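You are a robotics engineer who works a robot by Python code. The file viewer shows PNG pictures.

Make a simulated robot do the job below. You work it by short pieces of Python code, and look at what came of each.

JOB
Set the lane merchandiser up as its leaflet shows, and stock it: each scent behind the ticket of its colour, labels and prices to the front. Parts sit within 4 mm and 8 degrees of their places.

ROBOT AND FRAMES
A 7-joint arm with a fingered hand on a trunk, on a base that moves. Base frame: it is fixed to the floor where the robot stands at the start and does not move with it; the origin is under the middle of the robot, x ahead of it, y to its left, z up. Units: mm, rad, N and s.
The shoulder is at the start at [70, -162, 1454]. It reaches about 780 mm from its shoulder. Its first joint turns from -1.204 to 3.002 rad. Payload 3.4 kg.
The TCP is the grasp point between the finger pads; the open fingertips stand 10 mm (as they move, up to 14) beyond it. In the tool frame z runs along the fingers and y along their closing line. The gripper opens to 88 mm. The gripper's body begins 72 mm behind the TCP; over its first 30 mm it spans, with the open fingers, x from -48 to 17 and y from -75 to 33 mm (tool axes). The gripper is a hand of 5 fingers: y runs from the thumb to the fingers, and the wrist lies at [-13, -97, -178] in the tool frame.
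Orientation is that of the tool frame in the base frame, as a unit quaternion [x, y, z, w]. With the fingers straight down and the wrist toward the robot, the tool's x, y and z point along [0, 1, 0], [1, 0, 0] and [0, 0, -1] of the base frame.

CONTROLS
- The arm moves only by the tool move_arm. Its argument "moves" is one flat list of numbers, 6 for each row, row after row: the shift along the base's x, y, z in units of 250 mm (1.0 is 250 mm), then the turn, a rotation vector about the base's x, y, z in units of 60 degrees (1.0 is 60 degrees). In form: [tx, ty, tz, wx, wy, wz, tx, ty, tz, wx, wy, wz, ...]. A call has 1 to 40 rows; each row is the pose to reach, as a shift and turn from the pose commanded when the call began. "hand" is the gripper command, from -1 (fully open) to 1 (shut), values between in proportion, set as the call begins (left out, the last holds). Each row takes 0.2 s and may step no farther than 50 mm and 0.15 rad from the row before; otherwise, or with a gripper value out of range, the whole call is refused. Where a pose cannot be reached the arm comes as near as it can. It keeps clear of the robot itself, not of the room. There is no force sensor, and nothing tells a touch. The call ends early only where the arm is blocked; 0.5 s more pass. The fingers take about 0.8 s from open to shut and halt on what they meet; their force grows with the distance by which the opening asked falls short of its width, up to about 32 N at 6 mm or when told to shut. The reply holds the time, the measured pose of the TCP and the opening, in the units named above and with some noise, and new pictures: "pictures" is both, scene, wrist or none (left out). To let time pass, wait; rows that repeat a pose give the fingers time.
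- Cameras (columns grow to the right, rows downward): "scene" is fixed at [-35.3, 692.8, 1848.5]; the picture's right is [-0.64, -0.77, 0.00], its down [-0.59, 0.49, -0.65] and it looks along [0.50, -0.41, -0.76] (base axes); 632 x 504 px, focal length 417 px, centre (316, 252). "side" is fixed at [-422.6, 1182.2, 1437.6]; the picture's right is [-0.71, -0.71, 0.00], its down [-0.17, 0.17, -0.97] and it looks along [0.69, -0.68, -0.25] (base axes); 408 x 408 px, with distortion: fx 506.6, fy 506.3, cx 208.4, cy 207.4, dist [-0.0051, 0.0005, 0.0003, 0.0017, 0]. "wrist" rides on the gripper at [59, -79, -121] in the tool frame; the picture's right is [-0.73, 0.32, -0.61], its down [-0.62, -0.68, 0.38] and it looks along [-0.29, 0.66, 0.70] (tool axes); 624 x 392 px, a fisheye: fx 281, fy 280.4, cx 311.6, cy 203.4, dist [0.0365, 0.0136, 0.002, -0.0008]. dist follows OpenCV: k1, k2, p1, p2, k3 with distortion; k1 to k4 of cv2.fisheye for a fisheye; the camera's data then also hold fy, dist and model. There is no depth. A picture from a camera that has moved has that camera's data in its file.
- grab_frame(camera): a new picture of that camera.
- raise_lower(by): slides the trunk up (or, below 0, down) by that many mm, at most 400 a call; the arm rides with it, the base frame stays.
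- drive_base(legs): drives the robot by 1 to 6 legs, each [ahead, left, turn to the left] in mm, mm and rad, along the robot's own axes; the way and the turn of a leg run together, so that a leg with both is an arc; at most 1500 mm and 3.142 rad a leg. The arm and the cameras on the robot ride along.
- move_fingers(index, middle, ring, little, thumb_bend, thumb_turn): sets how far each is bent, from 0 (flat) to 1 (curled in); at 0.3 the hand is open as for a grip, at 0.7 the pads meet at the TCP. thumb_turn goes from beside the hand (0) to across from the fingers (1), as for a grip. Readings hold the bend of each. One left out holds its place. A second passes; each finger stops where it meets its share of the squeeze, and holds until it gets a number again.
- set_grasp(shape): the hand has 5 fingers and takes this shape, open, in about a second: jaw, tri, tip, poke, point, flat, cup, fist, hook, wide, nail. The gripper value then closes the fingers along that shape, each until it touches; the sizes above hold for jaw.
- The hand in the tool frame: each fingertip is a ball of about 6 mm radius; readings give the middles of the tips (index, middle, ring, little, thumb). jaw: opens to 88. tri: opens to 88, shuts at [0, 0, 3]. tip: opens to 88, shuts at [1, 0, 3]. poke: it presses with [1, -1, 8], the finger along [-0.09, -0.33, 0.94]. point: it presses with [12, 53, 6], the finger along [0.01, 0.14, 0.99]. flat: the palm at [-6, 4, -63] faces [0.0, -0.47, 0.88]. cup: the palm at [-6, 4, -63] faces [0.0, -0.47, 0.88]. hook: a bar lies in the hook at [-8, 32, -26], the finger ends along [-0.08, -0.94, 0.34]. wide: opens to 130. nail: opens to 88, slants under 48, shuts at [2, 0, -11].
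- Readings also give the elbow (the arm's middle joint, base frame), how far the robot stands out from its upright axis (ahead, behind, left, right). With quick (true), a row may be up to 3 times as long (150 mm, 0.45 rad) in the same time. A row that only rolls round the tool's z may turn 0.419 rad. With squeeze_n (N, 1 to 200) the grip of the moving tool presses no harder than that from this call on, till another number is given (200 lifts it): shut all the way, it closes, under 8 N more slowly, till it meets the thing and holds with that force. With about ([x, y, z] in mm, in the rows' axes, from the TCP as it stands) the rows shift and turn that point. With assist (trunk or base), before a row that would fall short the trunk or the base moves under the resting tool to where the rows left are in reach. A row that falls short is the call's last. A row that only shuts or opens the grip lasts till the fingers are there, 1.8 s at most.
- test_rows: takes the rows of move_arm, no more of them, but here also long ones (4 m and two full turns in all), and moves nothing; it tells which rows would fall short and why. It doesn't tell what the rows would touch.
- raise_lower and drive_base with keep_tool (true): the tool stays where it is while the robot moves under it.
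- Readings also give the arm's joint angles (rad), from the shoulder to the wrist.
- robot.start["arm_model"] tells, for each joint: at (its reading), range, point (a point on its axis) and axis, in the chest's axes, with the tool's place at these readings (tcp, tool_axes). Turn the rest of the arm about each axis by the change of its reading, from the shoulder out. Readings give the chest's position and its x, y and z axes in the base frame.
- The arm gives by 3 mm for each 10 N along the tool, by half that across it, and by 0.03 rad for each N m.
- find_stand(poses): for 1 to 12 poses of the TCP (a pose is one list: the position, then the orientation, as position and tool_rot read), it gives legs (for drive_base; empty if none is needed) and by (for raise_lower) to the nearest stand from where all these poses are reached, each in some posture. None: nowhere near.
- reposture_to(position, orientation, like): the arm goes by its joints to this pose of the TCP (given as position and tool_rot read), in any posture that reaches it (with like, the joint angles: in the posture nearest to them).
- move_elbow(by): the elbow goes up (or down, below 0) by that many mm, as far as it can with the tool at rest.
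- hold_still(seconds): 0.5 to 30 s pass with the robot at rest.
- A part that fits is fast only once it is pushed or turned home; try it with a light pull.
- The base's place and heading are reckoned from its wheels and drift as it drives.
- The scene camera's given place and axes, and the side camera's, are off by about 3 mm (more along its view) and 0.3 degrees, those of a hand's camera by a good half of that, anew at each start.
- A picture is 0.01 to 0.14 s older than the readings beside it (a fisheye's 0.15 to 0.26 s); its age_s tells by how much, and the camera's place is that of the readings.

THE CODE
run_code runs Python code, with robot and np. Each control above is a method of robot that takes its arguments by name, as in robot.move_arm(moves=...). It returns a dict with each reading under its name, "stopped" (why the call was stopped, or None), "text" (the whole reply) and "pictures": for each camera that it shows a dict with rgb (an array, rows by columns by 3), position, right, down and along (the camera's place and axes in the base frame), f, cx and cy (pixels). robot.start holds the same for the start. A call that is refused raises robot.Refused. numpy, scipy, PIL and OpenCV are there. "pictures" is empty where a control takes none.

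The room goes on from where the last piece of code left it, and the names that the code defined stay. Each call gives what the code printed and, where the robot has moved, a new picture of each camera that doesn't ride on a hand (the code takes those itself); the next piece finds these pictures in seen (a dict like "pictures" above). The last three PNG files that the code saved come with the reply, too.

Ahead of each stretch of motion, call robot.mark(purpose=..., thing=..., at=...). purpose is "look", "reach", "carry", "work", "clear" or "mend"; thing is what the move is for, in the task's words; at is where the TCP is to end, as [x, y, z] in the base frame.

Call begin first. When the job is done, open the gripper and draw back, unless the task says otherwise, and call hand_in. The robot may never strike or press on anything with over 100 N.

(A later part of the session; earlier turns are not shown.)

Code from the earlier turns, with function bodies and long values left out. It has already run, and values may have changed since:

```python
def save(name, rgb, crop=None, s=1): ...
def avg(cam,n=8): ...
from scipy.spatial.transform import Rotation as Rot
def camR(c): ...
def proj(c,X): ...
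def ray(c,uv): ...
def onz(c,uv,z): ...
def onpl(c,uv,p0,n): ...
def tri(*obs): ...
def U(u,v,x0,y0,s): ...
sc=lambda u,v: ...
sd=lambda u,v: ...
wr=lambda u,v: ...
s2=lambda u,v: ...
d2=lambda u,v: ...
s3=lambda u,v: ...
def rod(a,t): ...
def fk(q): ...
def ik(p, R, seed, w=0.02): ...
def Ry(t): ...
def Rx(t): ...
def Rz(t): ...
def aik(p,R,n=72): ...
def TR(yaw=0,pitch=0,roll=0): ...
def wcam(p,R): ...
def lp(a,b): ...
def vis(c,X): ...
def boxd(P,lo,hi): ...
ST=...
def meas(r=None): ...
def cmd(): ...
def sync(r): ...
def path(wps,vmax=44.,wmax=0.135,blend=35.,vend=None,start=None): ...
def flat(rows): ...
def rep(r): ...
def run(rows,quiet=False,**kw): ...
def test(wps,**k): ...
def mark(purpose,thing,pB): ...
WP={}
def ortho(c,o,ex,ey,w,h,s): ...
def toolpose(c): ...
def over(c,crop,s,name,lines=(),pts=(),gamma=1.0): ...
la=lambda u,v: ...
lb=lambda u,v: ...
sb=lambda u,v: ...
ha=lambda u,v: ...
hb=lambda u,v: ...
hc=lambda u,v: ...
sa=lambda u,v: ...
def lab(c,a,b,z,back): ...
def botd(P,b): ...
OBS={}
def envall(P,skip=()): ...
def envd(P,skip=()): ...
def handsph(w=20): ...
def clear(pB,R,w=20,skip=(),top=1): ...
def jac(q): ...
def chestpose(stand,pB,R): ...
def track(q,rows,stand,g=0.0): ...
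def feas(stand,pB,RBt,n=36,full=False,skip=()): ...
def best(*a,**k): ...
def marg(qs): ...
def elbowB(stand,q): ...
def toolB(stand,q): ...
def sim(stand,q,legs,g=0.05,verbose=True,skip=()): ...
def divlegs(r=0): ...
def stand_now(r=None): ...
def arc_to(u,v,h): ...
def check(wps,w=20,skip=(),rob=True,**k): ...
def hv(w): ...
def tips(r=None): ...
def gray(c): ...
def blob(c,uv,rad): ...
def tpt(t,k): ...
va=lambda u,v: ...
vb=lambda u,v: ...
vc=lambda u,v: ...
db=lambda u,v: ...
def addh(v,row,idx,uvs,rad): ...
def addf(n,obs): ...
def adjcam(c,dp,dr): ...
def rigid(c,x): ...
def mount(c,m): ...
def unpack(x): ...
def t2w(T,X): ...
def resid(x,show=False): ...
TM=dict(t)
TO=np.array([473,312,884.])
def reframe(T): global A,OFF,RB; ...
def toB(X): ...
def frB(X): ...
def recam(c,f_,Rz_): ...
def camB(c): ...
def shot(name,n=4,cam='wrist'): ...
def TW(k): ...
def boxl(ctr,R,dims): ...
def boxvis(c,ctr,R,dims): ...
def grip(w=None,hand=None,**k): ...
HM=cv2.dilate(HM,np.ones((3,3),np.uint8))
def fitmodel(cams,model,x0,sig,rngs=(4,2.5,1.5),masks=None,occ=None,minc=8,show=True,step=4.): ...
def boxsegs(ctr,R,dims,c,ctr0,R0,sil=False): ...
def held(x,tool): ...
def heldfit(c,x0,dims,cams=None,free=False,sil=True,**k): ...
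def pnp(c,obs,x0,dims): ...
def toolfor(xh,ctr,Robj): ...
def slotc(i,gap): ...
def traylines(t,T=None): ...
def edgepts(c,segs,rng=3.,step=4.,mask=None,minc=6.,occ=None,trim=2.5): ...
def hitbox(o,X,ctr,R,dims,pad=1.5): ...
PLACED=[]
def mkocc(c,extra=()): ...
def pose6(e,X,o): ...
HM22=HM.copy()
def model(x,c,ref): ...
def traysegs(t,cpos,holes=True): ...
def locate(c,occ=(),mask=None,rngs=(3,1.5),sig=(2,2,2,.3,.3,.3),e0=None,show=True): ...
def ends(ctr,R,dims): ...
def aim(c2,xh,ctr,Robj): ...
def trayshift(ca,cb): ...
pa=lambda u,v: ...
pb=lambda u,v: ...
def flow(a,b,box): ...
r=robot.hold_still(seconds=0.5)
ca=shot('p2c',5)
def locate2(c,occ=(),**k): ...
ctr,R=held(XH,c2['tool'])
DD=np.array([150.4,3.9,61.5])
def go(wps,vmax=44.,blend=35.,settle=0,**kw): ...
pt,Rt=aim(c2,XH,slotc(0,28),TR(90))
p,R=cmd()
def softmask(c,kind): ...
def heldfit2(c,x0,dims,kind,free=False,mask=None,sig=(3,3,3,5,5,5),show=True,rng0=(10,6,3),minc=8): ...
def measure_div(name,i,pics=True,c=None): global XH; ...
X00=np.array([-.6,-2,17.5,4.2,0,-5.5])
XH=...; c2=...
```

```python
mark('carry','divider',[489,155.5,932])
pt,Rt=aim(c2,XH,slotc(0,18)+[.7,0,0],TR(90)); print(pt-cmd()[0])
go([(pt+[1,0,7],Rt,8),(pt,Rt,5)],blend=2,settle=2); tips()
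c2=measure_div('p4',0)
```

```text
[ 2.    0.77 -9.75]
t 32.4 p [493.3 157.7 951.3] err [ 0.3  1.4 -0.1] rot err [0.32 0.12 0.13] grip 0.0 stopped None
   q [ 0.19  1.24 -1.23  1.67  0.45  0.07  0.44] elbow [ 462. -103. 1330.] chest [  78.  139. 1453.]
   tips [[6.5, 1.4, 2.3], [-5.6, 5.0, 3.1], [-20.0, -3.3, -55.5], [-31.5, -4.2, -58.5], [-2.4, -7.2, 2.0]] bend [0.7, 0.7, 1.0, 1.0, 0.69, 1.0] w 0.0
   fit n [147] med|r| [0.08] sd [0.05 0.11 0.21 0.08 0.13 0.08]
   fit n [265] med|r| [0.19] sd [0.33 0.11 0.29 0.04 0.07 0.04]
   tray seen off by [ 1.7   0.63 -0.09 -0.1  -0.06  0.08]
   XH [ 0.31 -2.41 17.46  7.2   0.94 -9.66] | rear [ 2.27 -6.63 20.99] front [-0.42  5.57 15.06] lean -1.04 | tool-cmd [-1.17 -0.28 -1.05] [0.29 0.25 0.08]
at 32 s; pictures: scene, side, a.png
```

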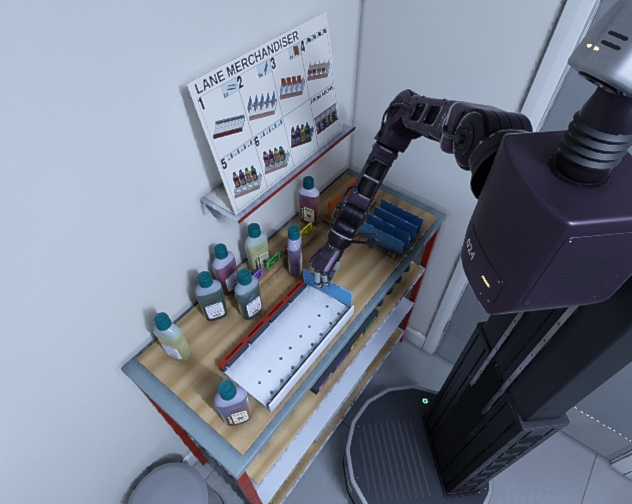

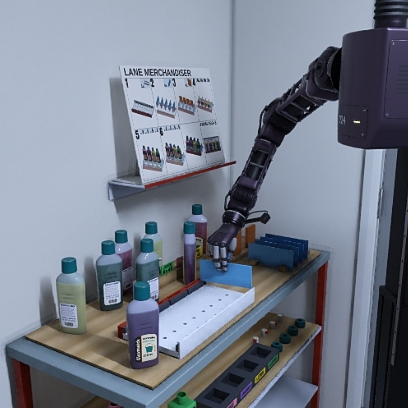

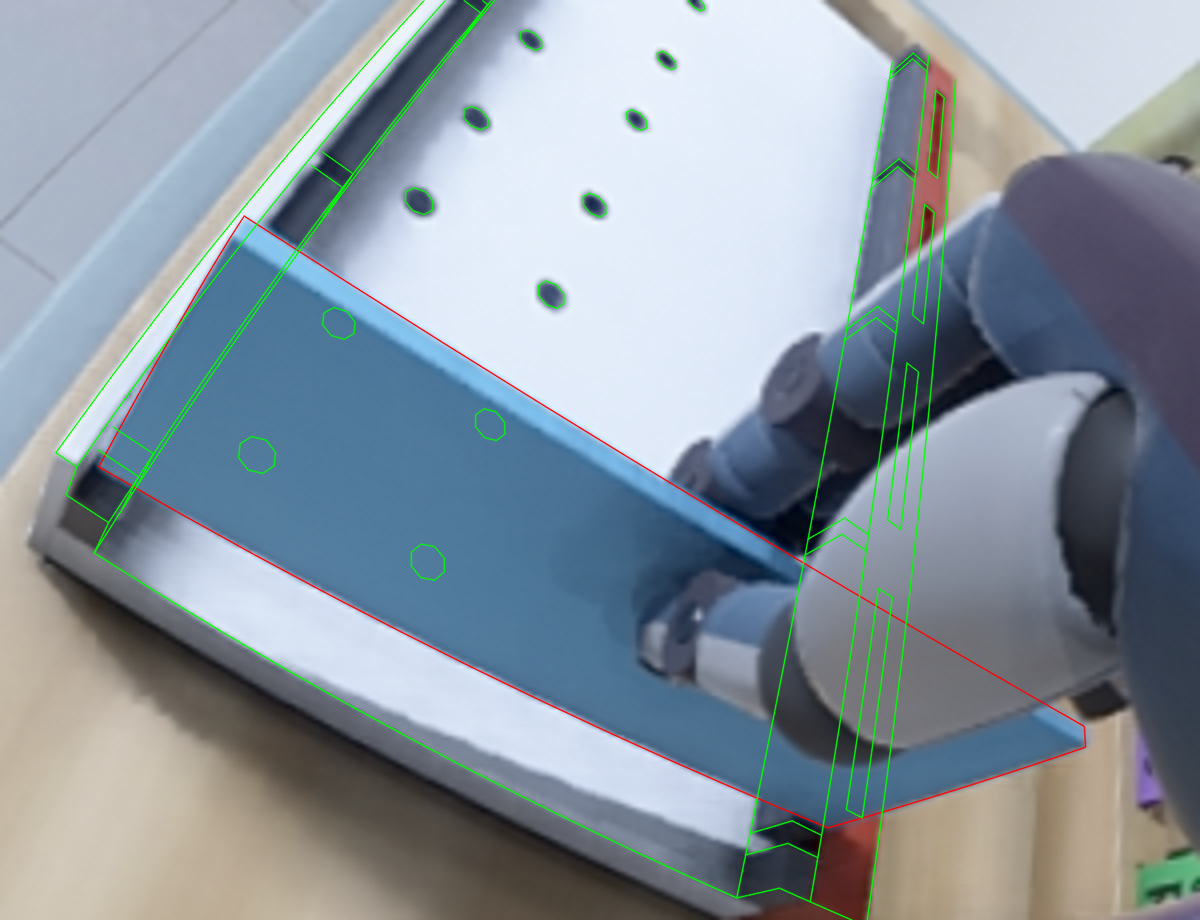

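```python
mark('mend','divider',cmd()[0]+[0,0,14])
p,R=cmd(); go([(p+[0,0,15],R,8)],settle=2); tips()
c2=measure_div('p5',0,False)
r=robot.move_elbow(by=-110); ST['last']=r; rep(r); tips()
c2=measure_div('p6',0,False)
r=robot.hold_still(seconds=0.6); ST['last']=r; tips()
c2=measure_div('p7',0,False)
over(WP['p7'],(250,170,400,320),7,'a.png',gamma=.6);
```

```text
t 33.3 p [491.6 156.6 965.9] err [-1.3  0.3 -0.5] rot err [0.2  0.13 0.13] grip 0.0 stopped None
   q [ 0.18  1.28 -1.2   1.74  0.46  0.04  0.44] elbow [ 459. -111. 1344.] chest [  78.  139. 1453.]
   tips [[6.5, 1.4, 2.3], [-5.6, 5.0, 3.1], [-20.0, -3.3, -55.5], [-31.5, -4.2, -58.5], [-0.4, -7.5, 2.0]] bend [0.7, 0.7, 1.0, 1.0, 0.69, 1.0] w 0.0
   fit n [146] med|r| [0.08] sd [0.04 0.1  0.2  0.08 0.12 0.07]
   fit n [263] med|r| [0.18] sd [0.38 0.12 0.31 0.05 0.08 0.04]
   tray seen off by [ 1.7   0.77  0.67 -0.25  0.07  0.02]
   XH [ 0.28 -2.4  17.52  7.26  1.   -9.84] | rear [ 0.53 -7.52 35.93] front [-2.19  4.99 30.  ] lean -1.16 | tool-cmd [-2.97 -0.93 -1.06] [0.22 0.19 0.02]
t 35.6 p [491.7 157.2 966.2] err [-1.3  0.9 -0.2] rot err [0.2  0.13 0.13] grip 0.0 stopped None
   q [-0.31  1.13 -0.52  1.74 -1.48  0.25  2.2 ] elbow [ 416. -134. 1309.] chest [  78.  139. 1454.]
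   tips [[7.0, 3.9, 3.8], [-6.5, 3.5, 1.8], [-20.0, -3.3, -55.5], [-31.5, -4.2, -58.5], [0.8, -6.5, 2.0]] bend [0.68, 0.71, 1.0, 1.0, 0.68, 1.0] w 0.0
   fit n [160] med|r| [0.09] sd [0.06 0.09 0.16 0.08 0.13 0.11]
   fit n [235] med|r| [0.17] sd [0.34 0.11 0.35 0.05 0.07 0.04]
   tray seen off by [ 1.59  1.88 -0.3  -0.13  0.03  0.11]
   XH [ 0.99 -1.3  17.33  8.09 -2.68  2.68] | rear [ 1.89  8.94 32.88] front [ -1.63 -11.72  35.08] lean -2.26 | tool-cmd [-2.84 -1.6  -0.36] [ 0.22  0.26 -0.01]
   tips [[7.7, 3.1, 4.0], [-6.2, 4.2, 2.4], [-20.0, -3.3, -55.5], [-31.5, -4.2, -58.5], [2.0, -6.9, 1.3]] bend [0.69, 0.71, 1.0, 1.0, 0.68, 1.0] w 0.0
   fit n [159] med|r| [0.09] sd [0.06 0.1  0.16 0.08 0.12 0.1 ]
   fit n [240] med|r| [0.18] sd [0.35 0.11 0.4  0.06 0.08 0.04]
   tray seen off by [ 1.86  1.71  0.14 -0.1   0.07  0.12]
   XH [ 2.32 -1.82 17.69  6.23 -0.96  1.62] | rear [-0.46  8.49 34.27] front [-3.6  -9.3  32.13] lean -0.22 | tool-cmd [-2.9  -1.35 -0.75] [ 0.22  0.2  -0.01]
at 36 s; pictures: scene, side, a.png
```

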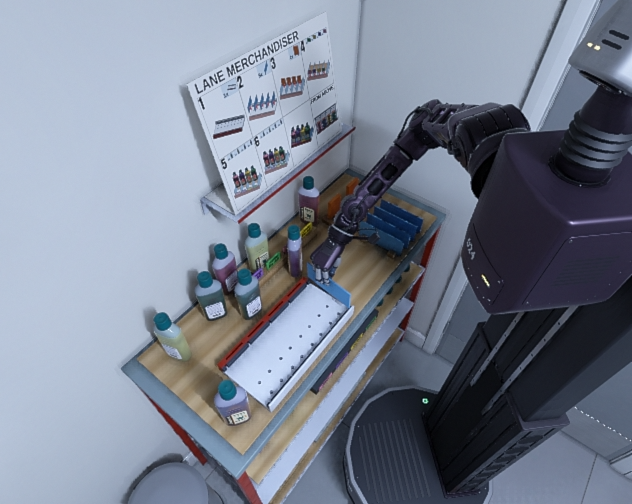

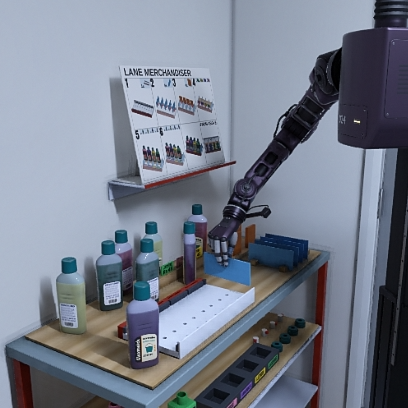

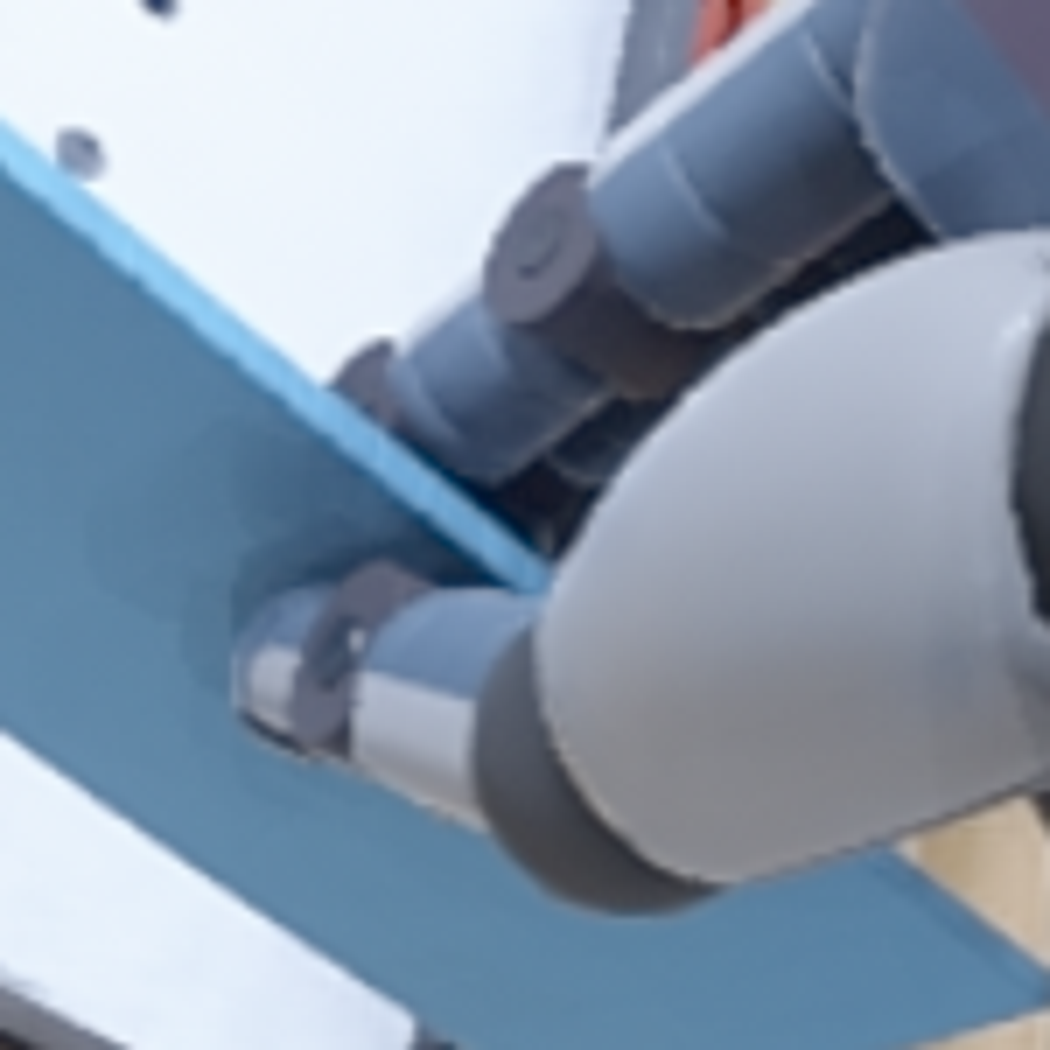

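```python
def peek(name):
    global XH
    c=shot(name,3); XH=heldfit2(c,XH,DD,'blue',show=False); print(ST['last']['time_s'],'XH',XH); return c
p,R=cmd(); run([(p,R)]*4,squeeze_n=7,quiet=True); tips(); peek('q1')
r=robot.hold_still(seconds=0.6); ST['last']=r; tips(); peek('q2')
r=robot.hold_still(seconds=0.6); ST['last']=r; tips(); peek('q3');
```

```text
tips [[7.2, 3.4, 4.1], [-7.0, 4.7, 2.8], [-20.0, -3.3, -55.5], [-31.5, -4.2, -58.5], [0.1, -8.6, 2.3]] bend [0.69, 0.7, 1.0, 1.0, 0.69, 1.0] w 0.0
37.4 XH [ 0.75 -1.52 17.98  3.86 -1.57 -3.91]
   tips [[7.2, 3.4, 4.1], [-7.0, 4.7, 2.8], [-20.0, -3.3, -55.5], [-31.5, -4.2, -58.5], [0.1, -8.6, 2.3]] bend [0.7, 0.7, 1.0, 1.0, 0.68, 1.0] w 0.9
38.0 XH [ 1.73 -1.86 17.7   4.61  0.81 -6.24]
   tips [[7.2, 3.4, 4.1], [-7.0, 4.7, 2.8], [-20.0, -3.3, -55.5], [-31.5, -4.2, -58.5], [0.1, -8.6, 2.3]] bend [0.7, 0.7, 1.0, 1.0, 0.68, 1.0] w 0.9
38.6 XH [ 1.6  -1.98 17.56  4.85  0.87 -5.98]
at 39 s; pictures: scene, side
```

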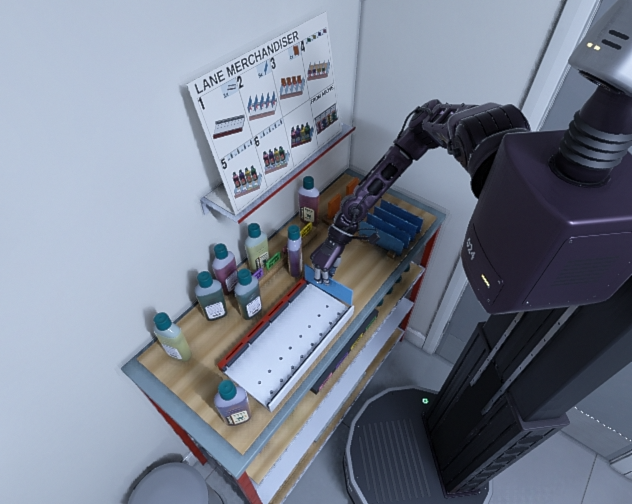

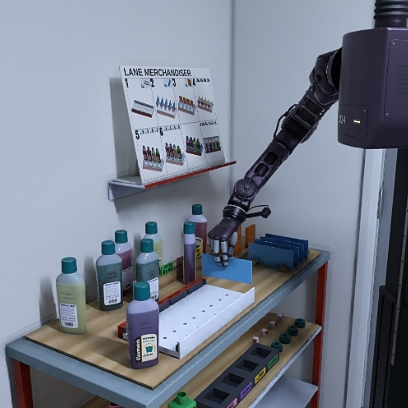

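```python
c2=measure_div('q3',0,False,WP['q3'])
mark('carry','divider',[489,155.5,932])
pt,Rt=aim(c2,XH,slotc(0,18)+[.9,0,0],TR(90)); print(pt-cmd()[0])
go([(pt+[.7,0,10],Rt,6),(pt,Rt,5)],blend=2,settle=2); tips()
c2=measure_div('p8',0)
```

```text
fit n [152] med|r| [0.08] sd [0.05 0.11 0.2  0.08 0.13 0.08]
   fit n [261] med|r| [0.18] sd [0.39 0.12 0.33 0.05 0.08 0.04]
   tray seen off by [ 1.61  1.78  0.14 -0.11  0.05  0.09]
   XH [ 1.6  -1.98 17.57  4.85  0.87 -5.98] | rear [-0.8  -0.95 36.22] front [-3.01  1.48 30.4 ] lean 1.28 | tool-cmd [-2.72 -1.26 -0.75] [0.23 0.23 0.02]
[  0.92   0.79 -15.21]
t 40.1 p [491.7 158.3 950.8] err [-2.2  1.2 -0.4] rot err [ 0.32 -0.1   0.34] grip 0.9 stopped None
   q [-0.26  1.1  -0.59  1.71 -1.71  0.2   2.38] elbow [ 415. -126. 1299.] chest [  79.  139. 1454.]
   tips [[7.2, 3.4, 4.1], [-7.0, 4.7, 2.8], [-20.0, -3.3, -55.5], [-31.5, -4.2, -58.5], [0.1, -8.6, 2.3]] bend [0.7, 0.7, 1.0, 1.0, 0.68, 1.0] w 0.9
   fit n [149] med|r| [0.09] sd [0.05 0.14 0.25 0.1  0.18 0.11]
   fit n [271] med|r| [0.18] sd [0.31 0.11 0.28 0.04 0.07 0.04]
   tray seen off by [ 2.38  1.53  2.34 -0.2  -0.04  0.  ]
   XH [ 1.61 -2.1  17.42  4.85  1.02 -6.08] | rear [ 1.51  0.44 17.11] front [-0.57  1.33 17.42] lean 0.11 | tool-cmd [-3.27 -0.33 -1.62] [ 0.33 -0.03  0.26]
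at 40 s; pictures: scene, side, a.png
```

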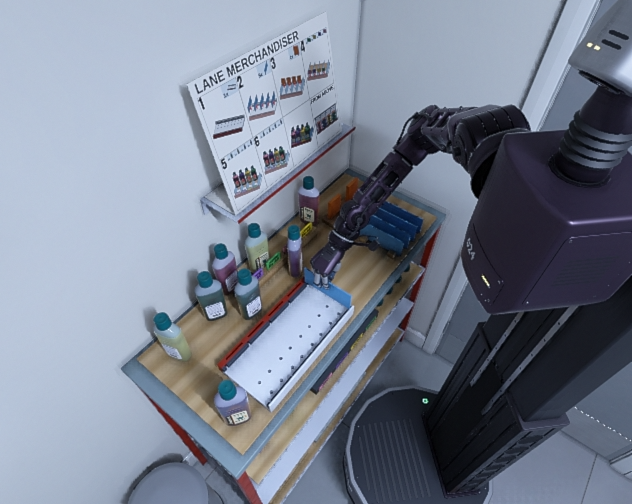

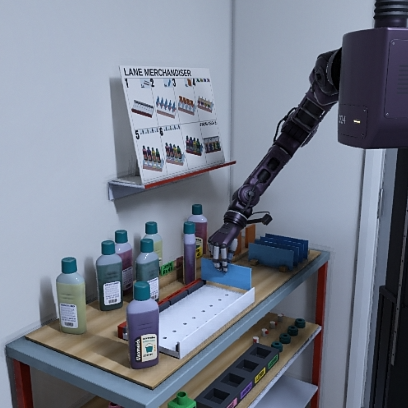

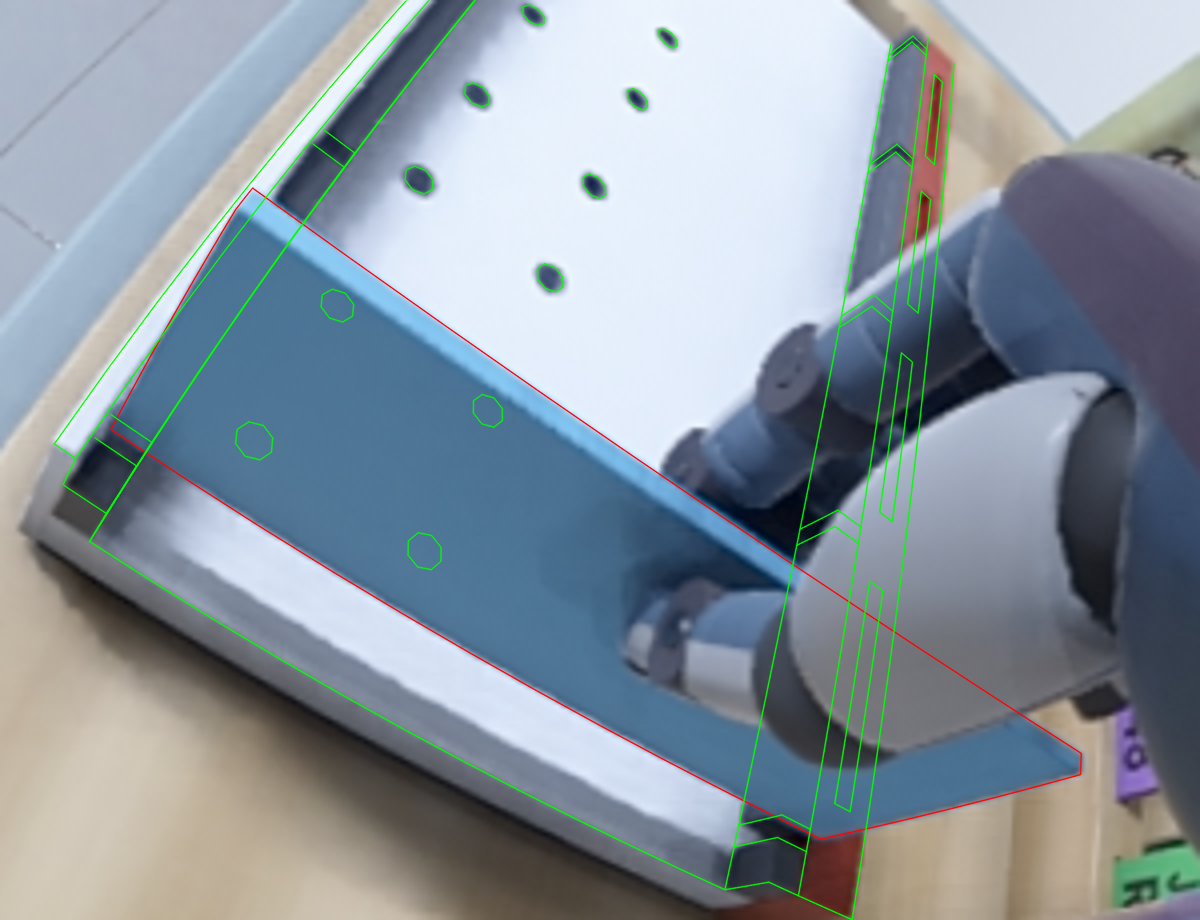

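```python
pt,Rt=aim(c2,XH,slotc(0,16),TR(90)); print(pt-cmd()[0])
run([(pt,Rt),(pt-[0,0,1.5],Rt),(pt-[0,0,4],Rt),(pt-[0,0,7],Rt),(pt-[0,0,7],Rt)]); tips()
c2=measure_div('p9',0)
```

```text
[-0.37 -0.8  -1.27]
t 41.3 p [492.8 157.2 943.3] err [-0.7  0.9  0.3] rot err [0.14 0.2  0.12] grip 0.0 stopped None
   q [-0.25  1.08 -0.6   1.68 -1.68  0.21  2.35] elbow [ 410. -125. 1293.] chest [  79.  139. 1454.]
   tips [[7.2, 3.4, 4.1], [-7.3, 4.5, 3.3], [-20.0, -3.3, -55.5], [-31.5, -4.2, -58.5], [0.1, -8.6, 2.3]] bend [0.69, 0.7, 1.0, 1.0, 0.68, 1.0] w 0.0
   fit n [151] med|r| [0.09] sd [0.04 0.1  0.2  0.08 0.13 0.08]
   fit n [267] med|r| [0.19] sd [0.31 0.12 0.29 0.04 0.07 0.04]
   tray seen off by [ 2.61  1.11 -1.33 -0.24 -0.1   0.07]
   XH [ 1.57 -2.08 17.34  4.81  0.91 -6.06] | rear [ 1.06  0.67 11.86] front [-1.02  0.12 11.25] lean -0.03 | tool-cmd [-3.05  0.09  0.85] [0.28 0.31 0.08]
at 41 s; pictures: scene, side, a.png
```

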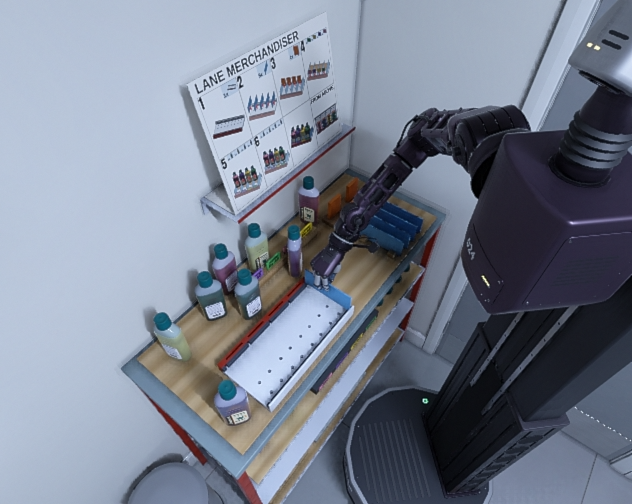

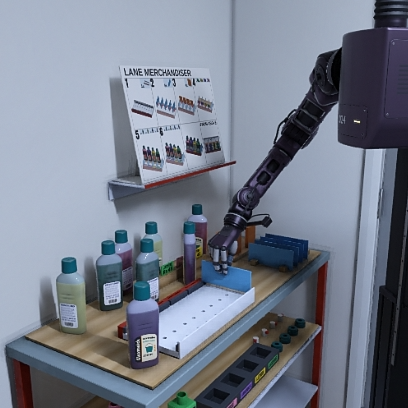

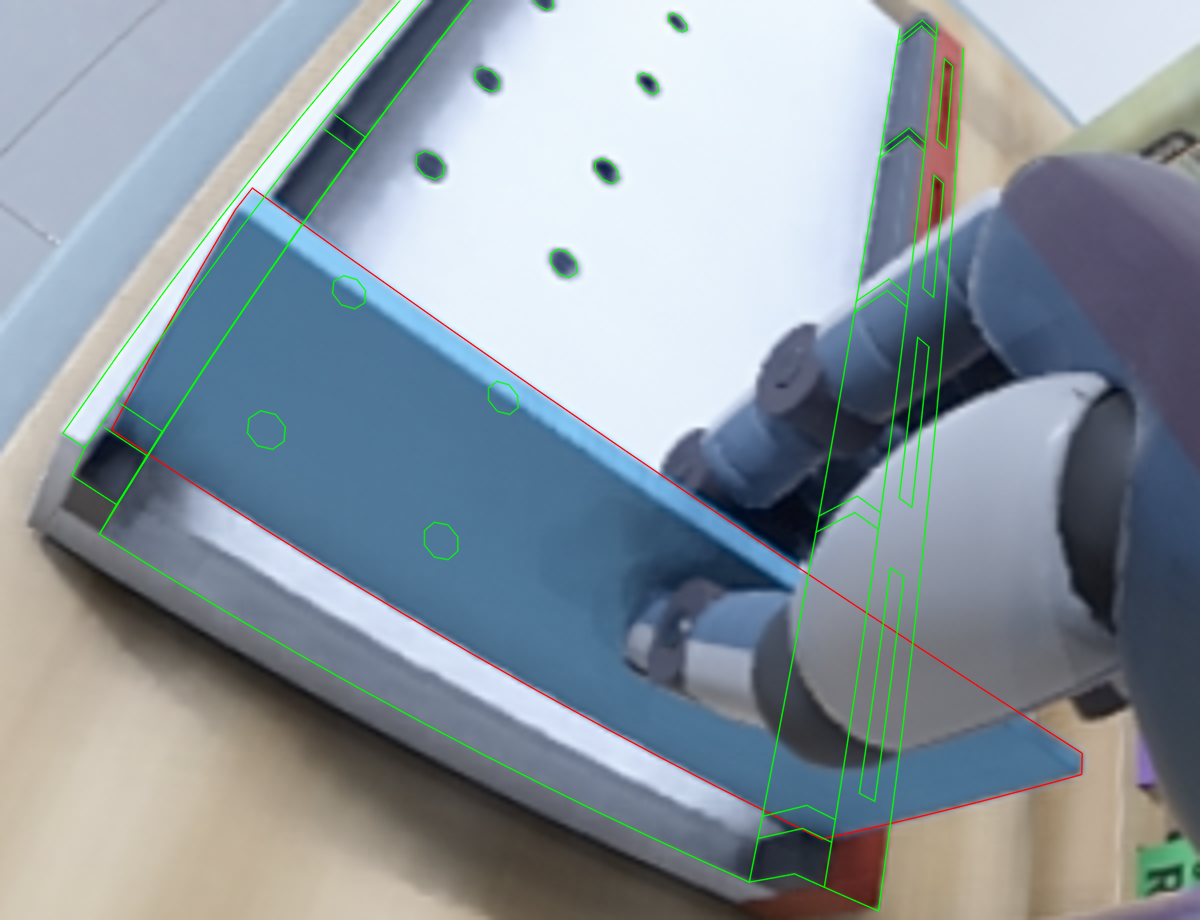

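```python
mark('work','divider',cmd()[0]-[0,0,11])
p,R=cmd()
run([(p-[0,0,d],R) for d in (3,6,9,11.5,11.5,11.5)]); tips()
c2=measure_div('p10',0)
```

```text
t 42.5 p [491.9 157.4 932.3] err [-1.6  1.1  0.8] rot err [0.14 0.2  0.12] grip 0.0 stopped None
   q [-0.24  1.04 -0.6   1.63 -1.58  0.22  2.22] elbow [ 408. -122. 1282.] chest [  78.  139. 1454.]
   tips [[7.2, 3.4, 4.1], [-7.3, 4.5, 3.3], [-20.0, -3.3, -55.5], [-31.5, -4.2, -58.5], [0.1, -8.6, 2.3]] bend [0.69, 0.7, 1.0, 1.0, 0.69, 1.0] w 0.0
   fit n [135] med|r| [0.13] sd [0.06 0.16 0.28 0.11 0.22 0.13]
   fit n [281] med|r| [0.16] sd [0.23 0.09 0.24 0.04 0.06 0.03]
   tray seen off by [ 2.65  1.29 -0.69 -0.1   0.01 -0.01]
   XH [ 1.33 -1.84 17.48  4.43  0.63 -6.02] | rear [ 1.63  1.06 -0.24] front [-0.45  0.44 -0.09] lean 0.32 | tool-cmd [-2.92  0.04  0.75] [0.25 0.32 0.09]
at 43 s; pictures: scene, side, a.png
```

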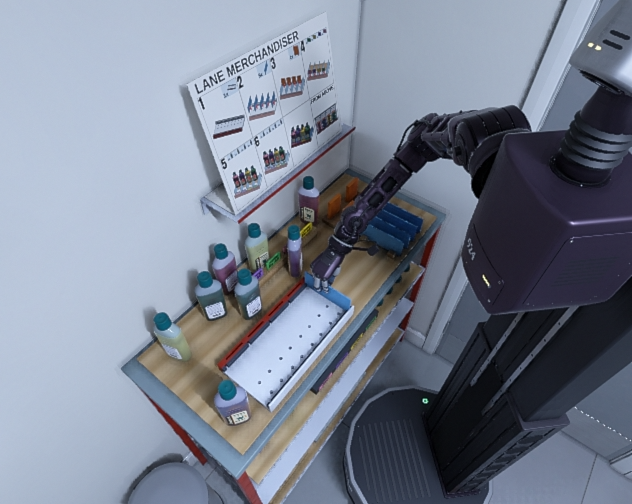

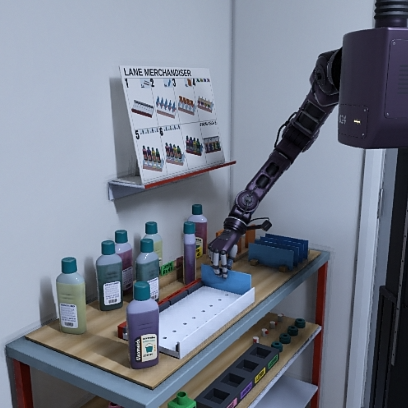

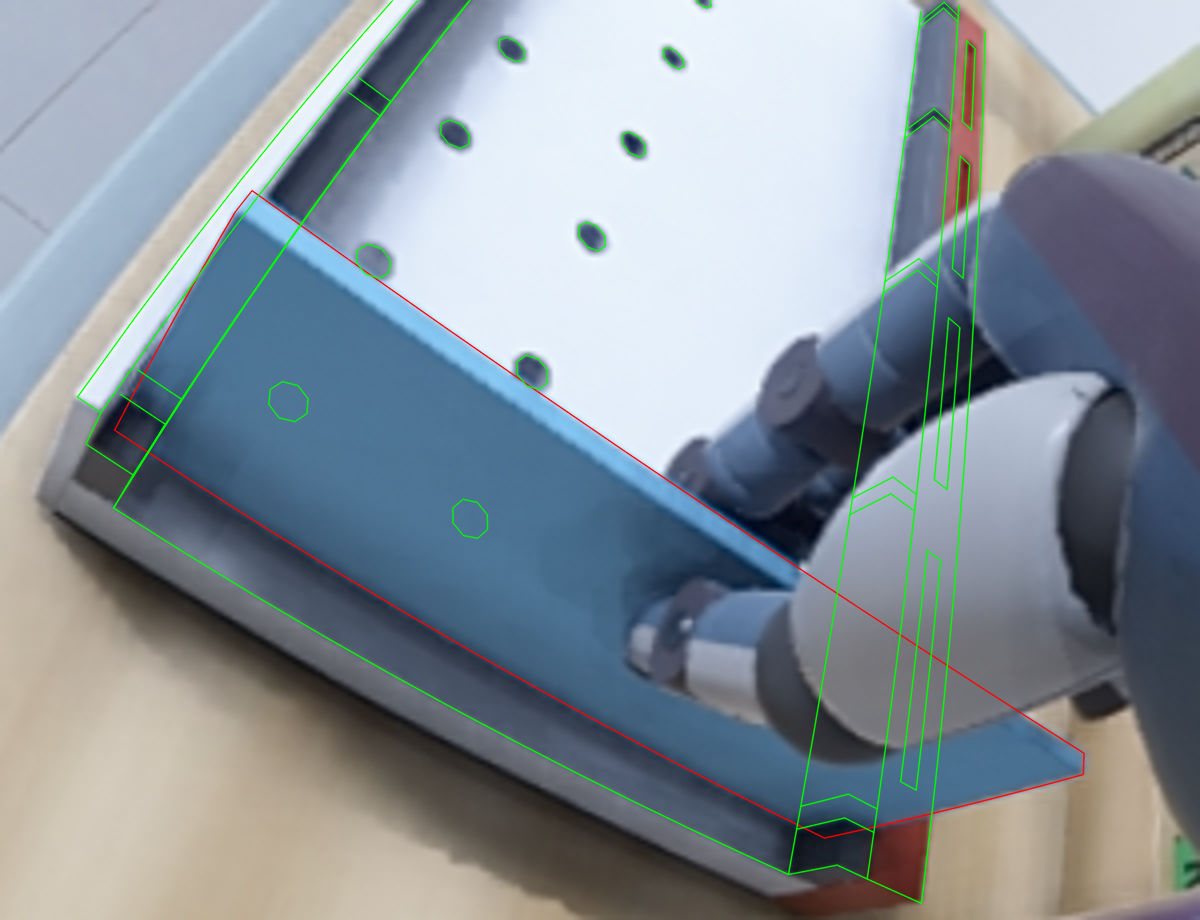

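```python
p,R=cmd()
run([(p-[0,0,d],R) for d in (1.5,3,3,3)]); tips()
c2=measure_div('p11',0,False)
run([(p-[0,0,d],R) for d in (0,-3,-4,-4,-4)]); tips()
c2=measure_div('p12',0,False)
```

```text
t 43.4 p [493.4 157.  930.5] err [-0.1  0.7  2. ] rot err [0.24 0.07 0.12] grip 0.0 stopped None
   q [-0.24  1.03 -0.6   1.62 -1.55  0.22  2.18] elbow [ 406. -120. 1282.] chest [  78.  140. 1454.]
   tips [[7.2, 3.4, 4.1], [-7.3, 4.5, 3.3], [-20.0, -3.3, -55.5], [-31.5, -4.2, -58.5], [0.1, -8.6, 2.3]] bend [0.69, 0.7, 1.0, 1.0, 0.69, 1.0] w 0.0
   fit n [130] med|r| [0.16] sd [0.08 0.24 0.4  0.16 0.3  0.18]
   fit n [278] med|r| [0.16] sd [0.24 0.09 0.24 0.04 0.06 0.03]
   tray seen off by [ 2.99  1.    0.29 -0.16 -0.01 -0.02]
   XH [ 1.85 -2.14 14.16  3.46  1.6  -6.55] | rear [ 0.99 -0.17  1.71] front [-1.1   0.8  -0.29] lean 1.39 | tool-cmd [-2.53 -0.46  1.33] [0.31 0.25 0.12]
t 44.5 p [492.5 157.4 932.3] err [-1.   1.1 -3.2] rot err [0.14 0.2  0.12] grip 0.0 stopped None
   q [-0.24  1.05 -0.61  1.64 -1.6   0.21  2.25] elbow [ 410. -121. 1286.] chest [  78.  138. 1455.]
   tips [[7.2, 3.4, 4.1], [-7.3, 4.5, 3.3], [-20.0, -3.3, -55.5], [-31.5, -4.2, -58.5], [0.1, -8.6, 2.3]] bend [0.69, 0.7, 1.0, 1.0, 0.69, 1.0] w 0.0
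   fit n [141] med|r| [0.12] sd [0.05 0.12 0.22 0.09 0.16 0.1 ]
   fit n [274] med|r| [0.18] sd [0.26 0.1  0.27 0.04 0.06 0.03]
   tray seen off by [ 2.39  0.69  0.59 -0.12 -0.02  0.03]
   XH [ 1.58 -1.92 15.94  4.33  0.89 -6.12] | rear [1.14 0.18 2.66] front [-0.94 -0.12  2.15] lean 0.38 | tool-cmd [-2.99 -0.51 -2.21] [0.2  0.32 0.11]
at 45 s; pictures: scene, side
```

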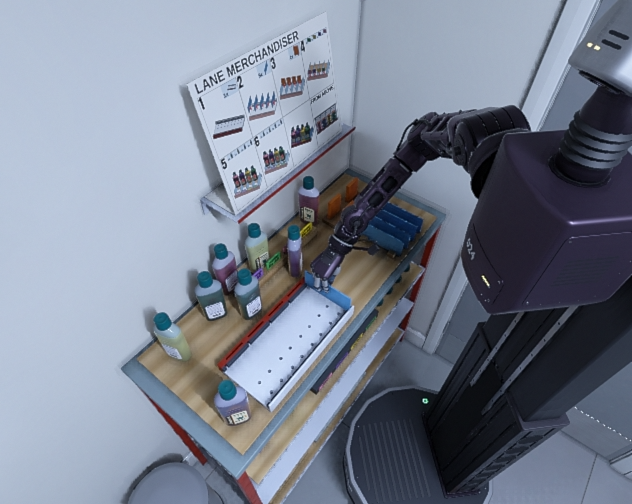

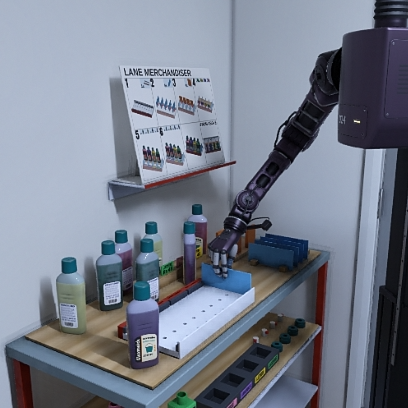

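```python
run([(p-[0,0,d],R) for d in (-1,1.5)],quiet=True)
mark('clear','divider',p+[0,0,45])
grip(22)
go([(p+[0,0,42],R,30)],settle=1)
c=shot('r1'); PLACED.append((slotc(0,0),np.eye(3),DD)); c2=locate2(c,mask=HM22)
over(c2,(130,110,430,392),4,'a.png',lines=boxvis(c2,slotc(0,0),np.eye(3),DD),gamma=.7);
```

```text
tips [[7.6, 16.8, 4.0], [-7.2, 17.2, 3.3], [-20.6, -5.0, -47.4], [-31.3, -6.7, -53.9], [-1.2, -17.2, 3.3]] bend [0.59, 0.6, 0.96, 0.98, 0.61, 1.0] w 21.7
t 48.2 p [493.  158.2 971.5] err [-0.5  1.9 -2. ] rot err [0.14 0.2  0.12] grip 21.7 stopped None
   q [-0.31  1.15 -0.53  1.79 -1.86  0.23  2.58] elbow [ 417. -139. 1315.] chest [  79.  139. 1455.]
   fit n [277] med|r| [0.18] sd [0.31 0.13 0.32 0.05 0.07 0.03]
   tray seen off by [ 1.33  1.45  0.28 -0.14 -0.06  0.04]
at 48 s; pictures: scene, side, a.png
```

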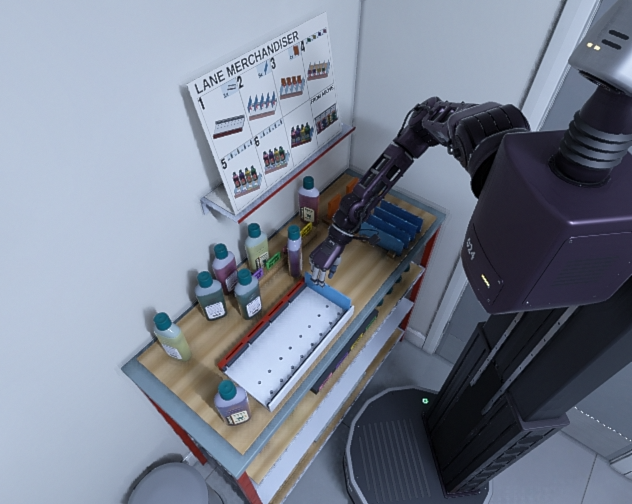

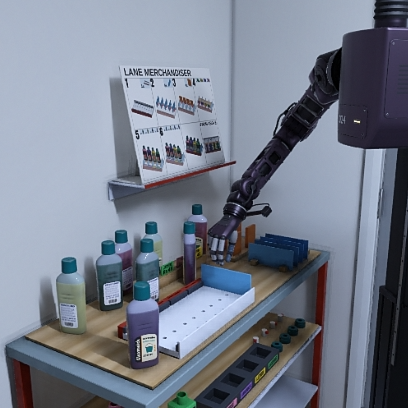

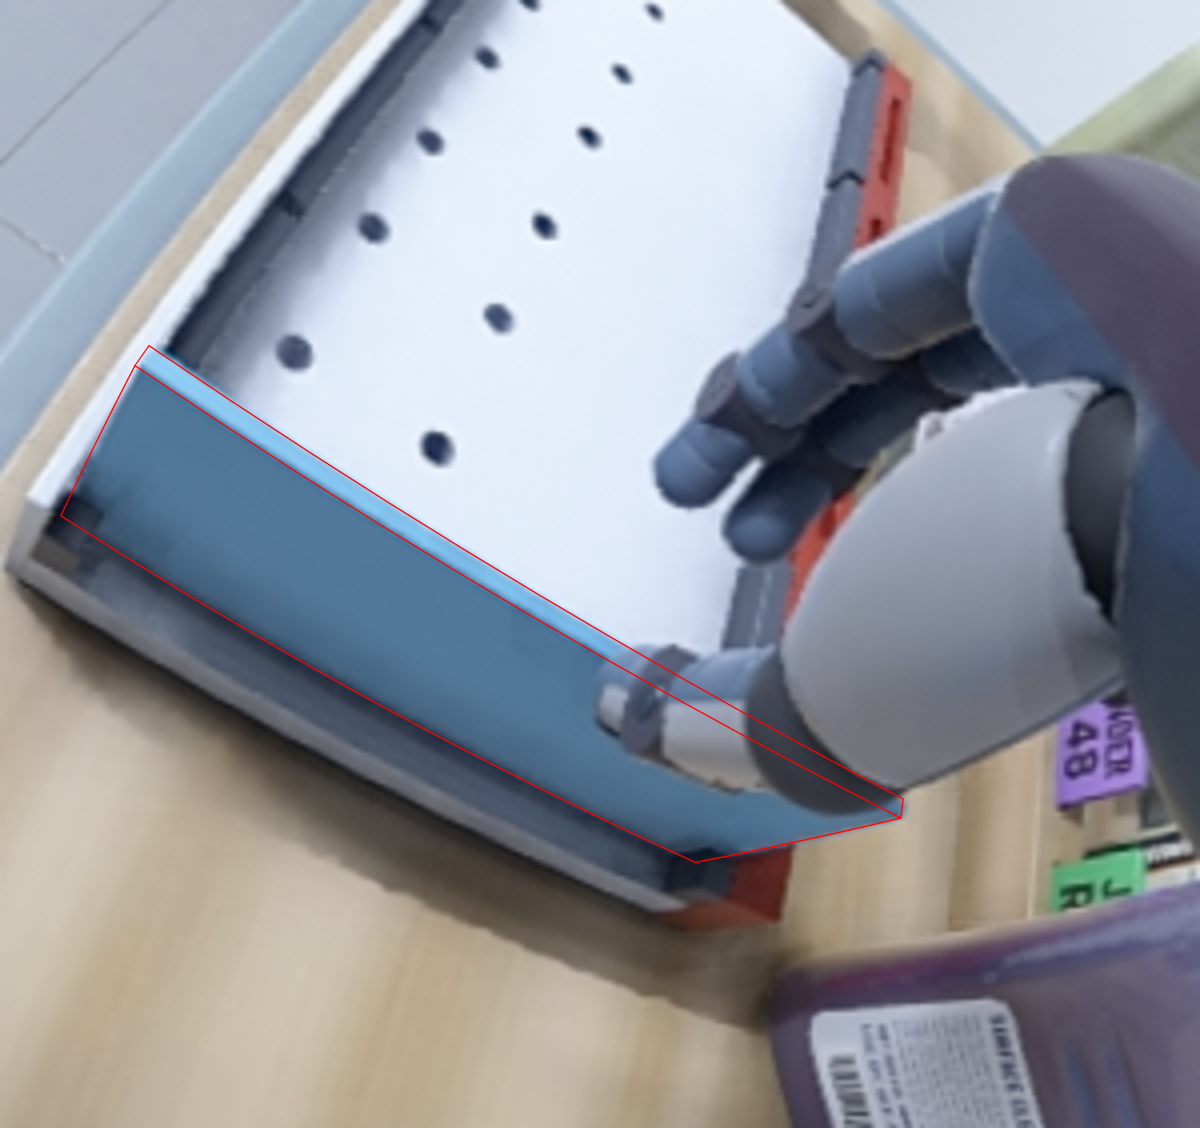

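```python
OBS['div']=((406,-233,865),(557,-107,932)); OBS['d0']=((413,153,884),(565,158,946))
wps=[([497,80,990],TR(70)),([505,-110,990],TR(-20,5)),([482.3,-229.8,965],TR(-90)),([482.3,-229.8,920],None,20)]
check(wps,w=22,skip=('div',))
```

```text
rows 27 marg -1.01 j 5 q2min -0.17 qend [ 0.37  0.13  1.98  1.42 -3.87  0.82  3.7 ] hand (22.2, 'd0') arm 172
   would fall short: row 12, 13, 14, 15, 16, 17, 18, 19, 20, 21, 22, 23, 24, 25, 26, 27 (row 12: the arm would meet the robot's body; short by 14.0 mm and 0.122 rad; another posture of the arm reaches the last pose; with assist the robot looks for a place from which the rows are in reach)
at 48 s; pictures: scene, side
```

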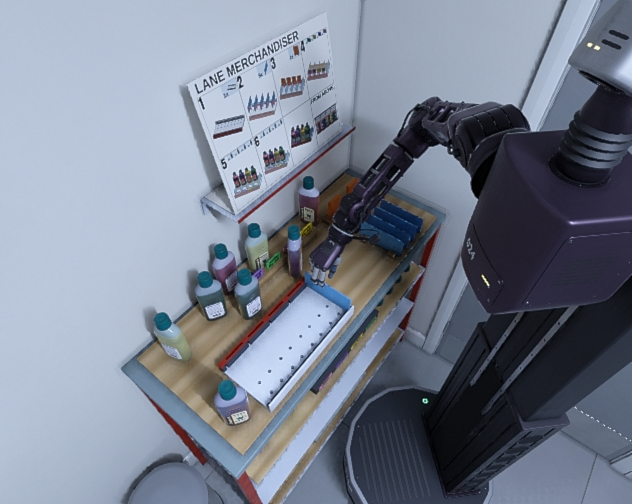

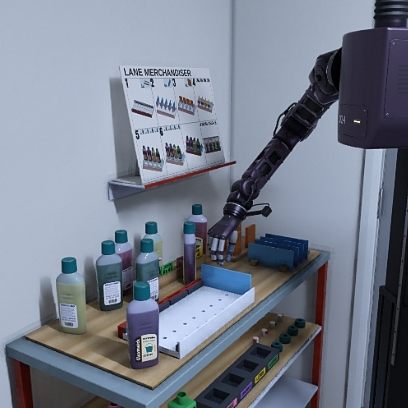

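```python
wps=[([485,-60,975],TR(90)),([483.5,-109,962],TR(90)),([483.5,-109,920],None,20)]
check(wps,w=22,skip=('div',),blend=15)
st=stand_now(); q=np.array(ST['last']['joint angles'])
L=[]
for v0,v1 in ((-110,234),(-150,312),(-190,390)):
    L.append(('pick%d'%v0,[([488,v0,970],TR(90)),([483,v0,920],None)]))
    L.append(('place%d'%v1,[([483,v0,1000],None),([490,v1,1015],None),([490,v1,932],None)]))
sim(st,q,L)
```

```text
rows 10 marg 0.11 j 1 q2min 0.86 qend [-0.78  0.86  0.18  1.07 -0.91  0.93  0.99] hand (19.2, 'd0') arm 163
   every row is in reach
pick-110 9 min marg 0.12 j 1 q [-0.78  0.89  0.14  1.07 -0.85  0.91  0.96] elb [ 329. -180. 1299.] armclear 161 step 0.51
place234 14 min marg -0.08 j 1 q [ 0.18  0.98 -0.97  1.61 -2.05  0.36  2.75] elb [ 449.  -65. 1269.] armclear 127 step 1.52
pick-150 12 min marg 0.07 j 1 q [-0.73  0.99 -0.13  0.86 -0.49  0.98  0.71] elb [ 356. -175. 1308.] armclear 128 step 0.68
place312 16 min marg -0.26 j 1 q [ 1.04  0.8  -2.13  1.51 -0.27 -0.18  1.55] elb [ 523.   63. 1323.] armclear 138 step 1.45
pick-190 15 min marg 0.09 j 1 q [-0.53  0.97 -0.32  0.48 -0.4   1.21  0.57] elb [ 368. -153. 1284.] armclear 98 step 0.5
place390 19 min marg -0.37 j 1 q [ 1.12  0.56 -2.2   1.33 -0.06 -0.15  1.52] elb [ 515.  136. 1320.] armclear 98 step 1.29
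at 48 s; pictures: scene, side
```

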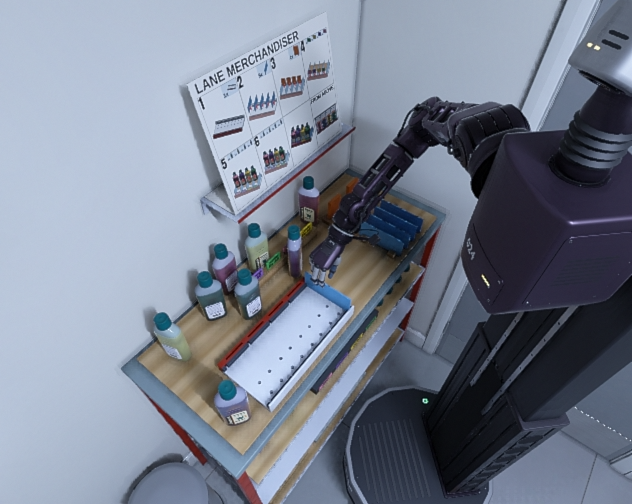

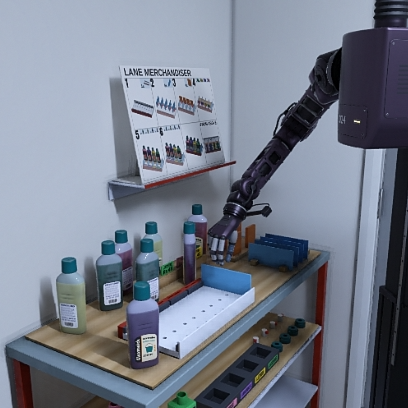

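```python
mark('reach','divider',[483.5,-109,920])
go(wps,blend=15)
c=shot('h2'); over(c,(130,110,430,392),3,'b.png',lines=sum([boxvis(c,[481,v,900.5],np.eye(3),DD) for v in (-109.5,-149.5)],[]),gamma=.6)
grip(hand=1,squeeze_n=7)
mark('carry','divider',[490,234,932])
p,R=cmd(); go([(p+[0,0,25],R,14),(p+[0,0,60],R)],blend=5); tips()
c=shot('c2'); XH=heldfit2(c,[0,-1,18,2,0,0],DD,'blue'); print(XH); ctr,R=held(XH,c['tool'])
over(c,(130,110,430,392),3,'a.png',lines=[[a,b] for a,b in boxsegs(ctr,R,DD,c,ctr,R,True)],gamma=.7)
pt,Rt=toolfor(XH,slotc(1,33),TR(90)); pt=pt+[2.8,0,.5]
wps=[([487,-20,1012],None),([492,190,1012],Rt),(pt+[0,0,18],Rt),(pt,Rt,20)]
check(wps,w=4,blend=20)
```

```text
t 51.1 p [ 485.2 -107.4  917.8] err [ 1.7  1.6 -2.2] rot err [ 0.11 -0.01  0.2 ] grip 21.7 stopped None
   q [-0.77  0.87  0.17  1.07 -0.9   0.93  0.99] elbow [ 325. -177. 1295.] chest [  78.  138. 1453.]
   tips [[7.8, 2.9, 3.5], [-7.5, 5.3, 1.3], [-20.9, -6.1, -47.4], [-31.5, -7.4, -53.5], [0.7, -9.2, 3.4]] bend [0.67, 0.71, 0.96, 0.97, 0.69, 1.0] w 0.0
t 53.9 p [ 482.9 -108.2  979.4] err [-0.6  0.8 -0.6] rot err [0.13 0.1  0.09] grip 0.0 stopped None
   q [-1.08  0.93  0.39  1.36 -0.88  0.87  1.12] elbow [ 313. -208. 1350.] chest [  78.  138. 1455.]
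   tips [[6.7, 2.9, 3.8], [-8.6, 4.9, 3.9], [-21.3, -4.6, -53.9], [-31.0, -4.5, -58.5], [0.2, -8.1, 3.0]] bend [0.68, 0.7, 1.0, 1.0, 0.7, 1.0] w 0.0
   fit n [152] med|r| [0.09] sd [0.05 0.11 0.19 0.08 0.13 0.08]
[-0.62 -1.55 14.66  1.23  2.45 -5.44]
rows 11 marg -0.04 j 1 q2min 0.94 qend [ 0.71  1.12 -1.71  1.78 -0.02 -0.28  1.06] hand (45.1, 'div') arm 157
   every row is in reach
at 54 s; pictures: scene, side, b.png, a.png
```

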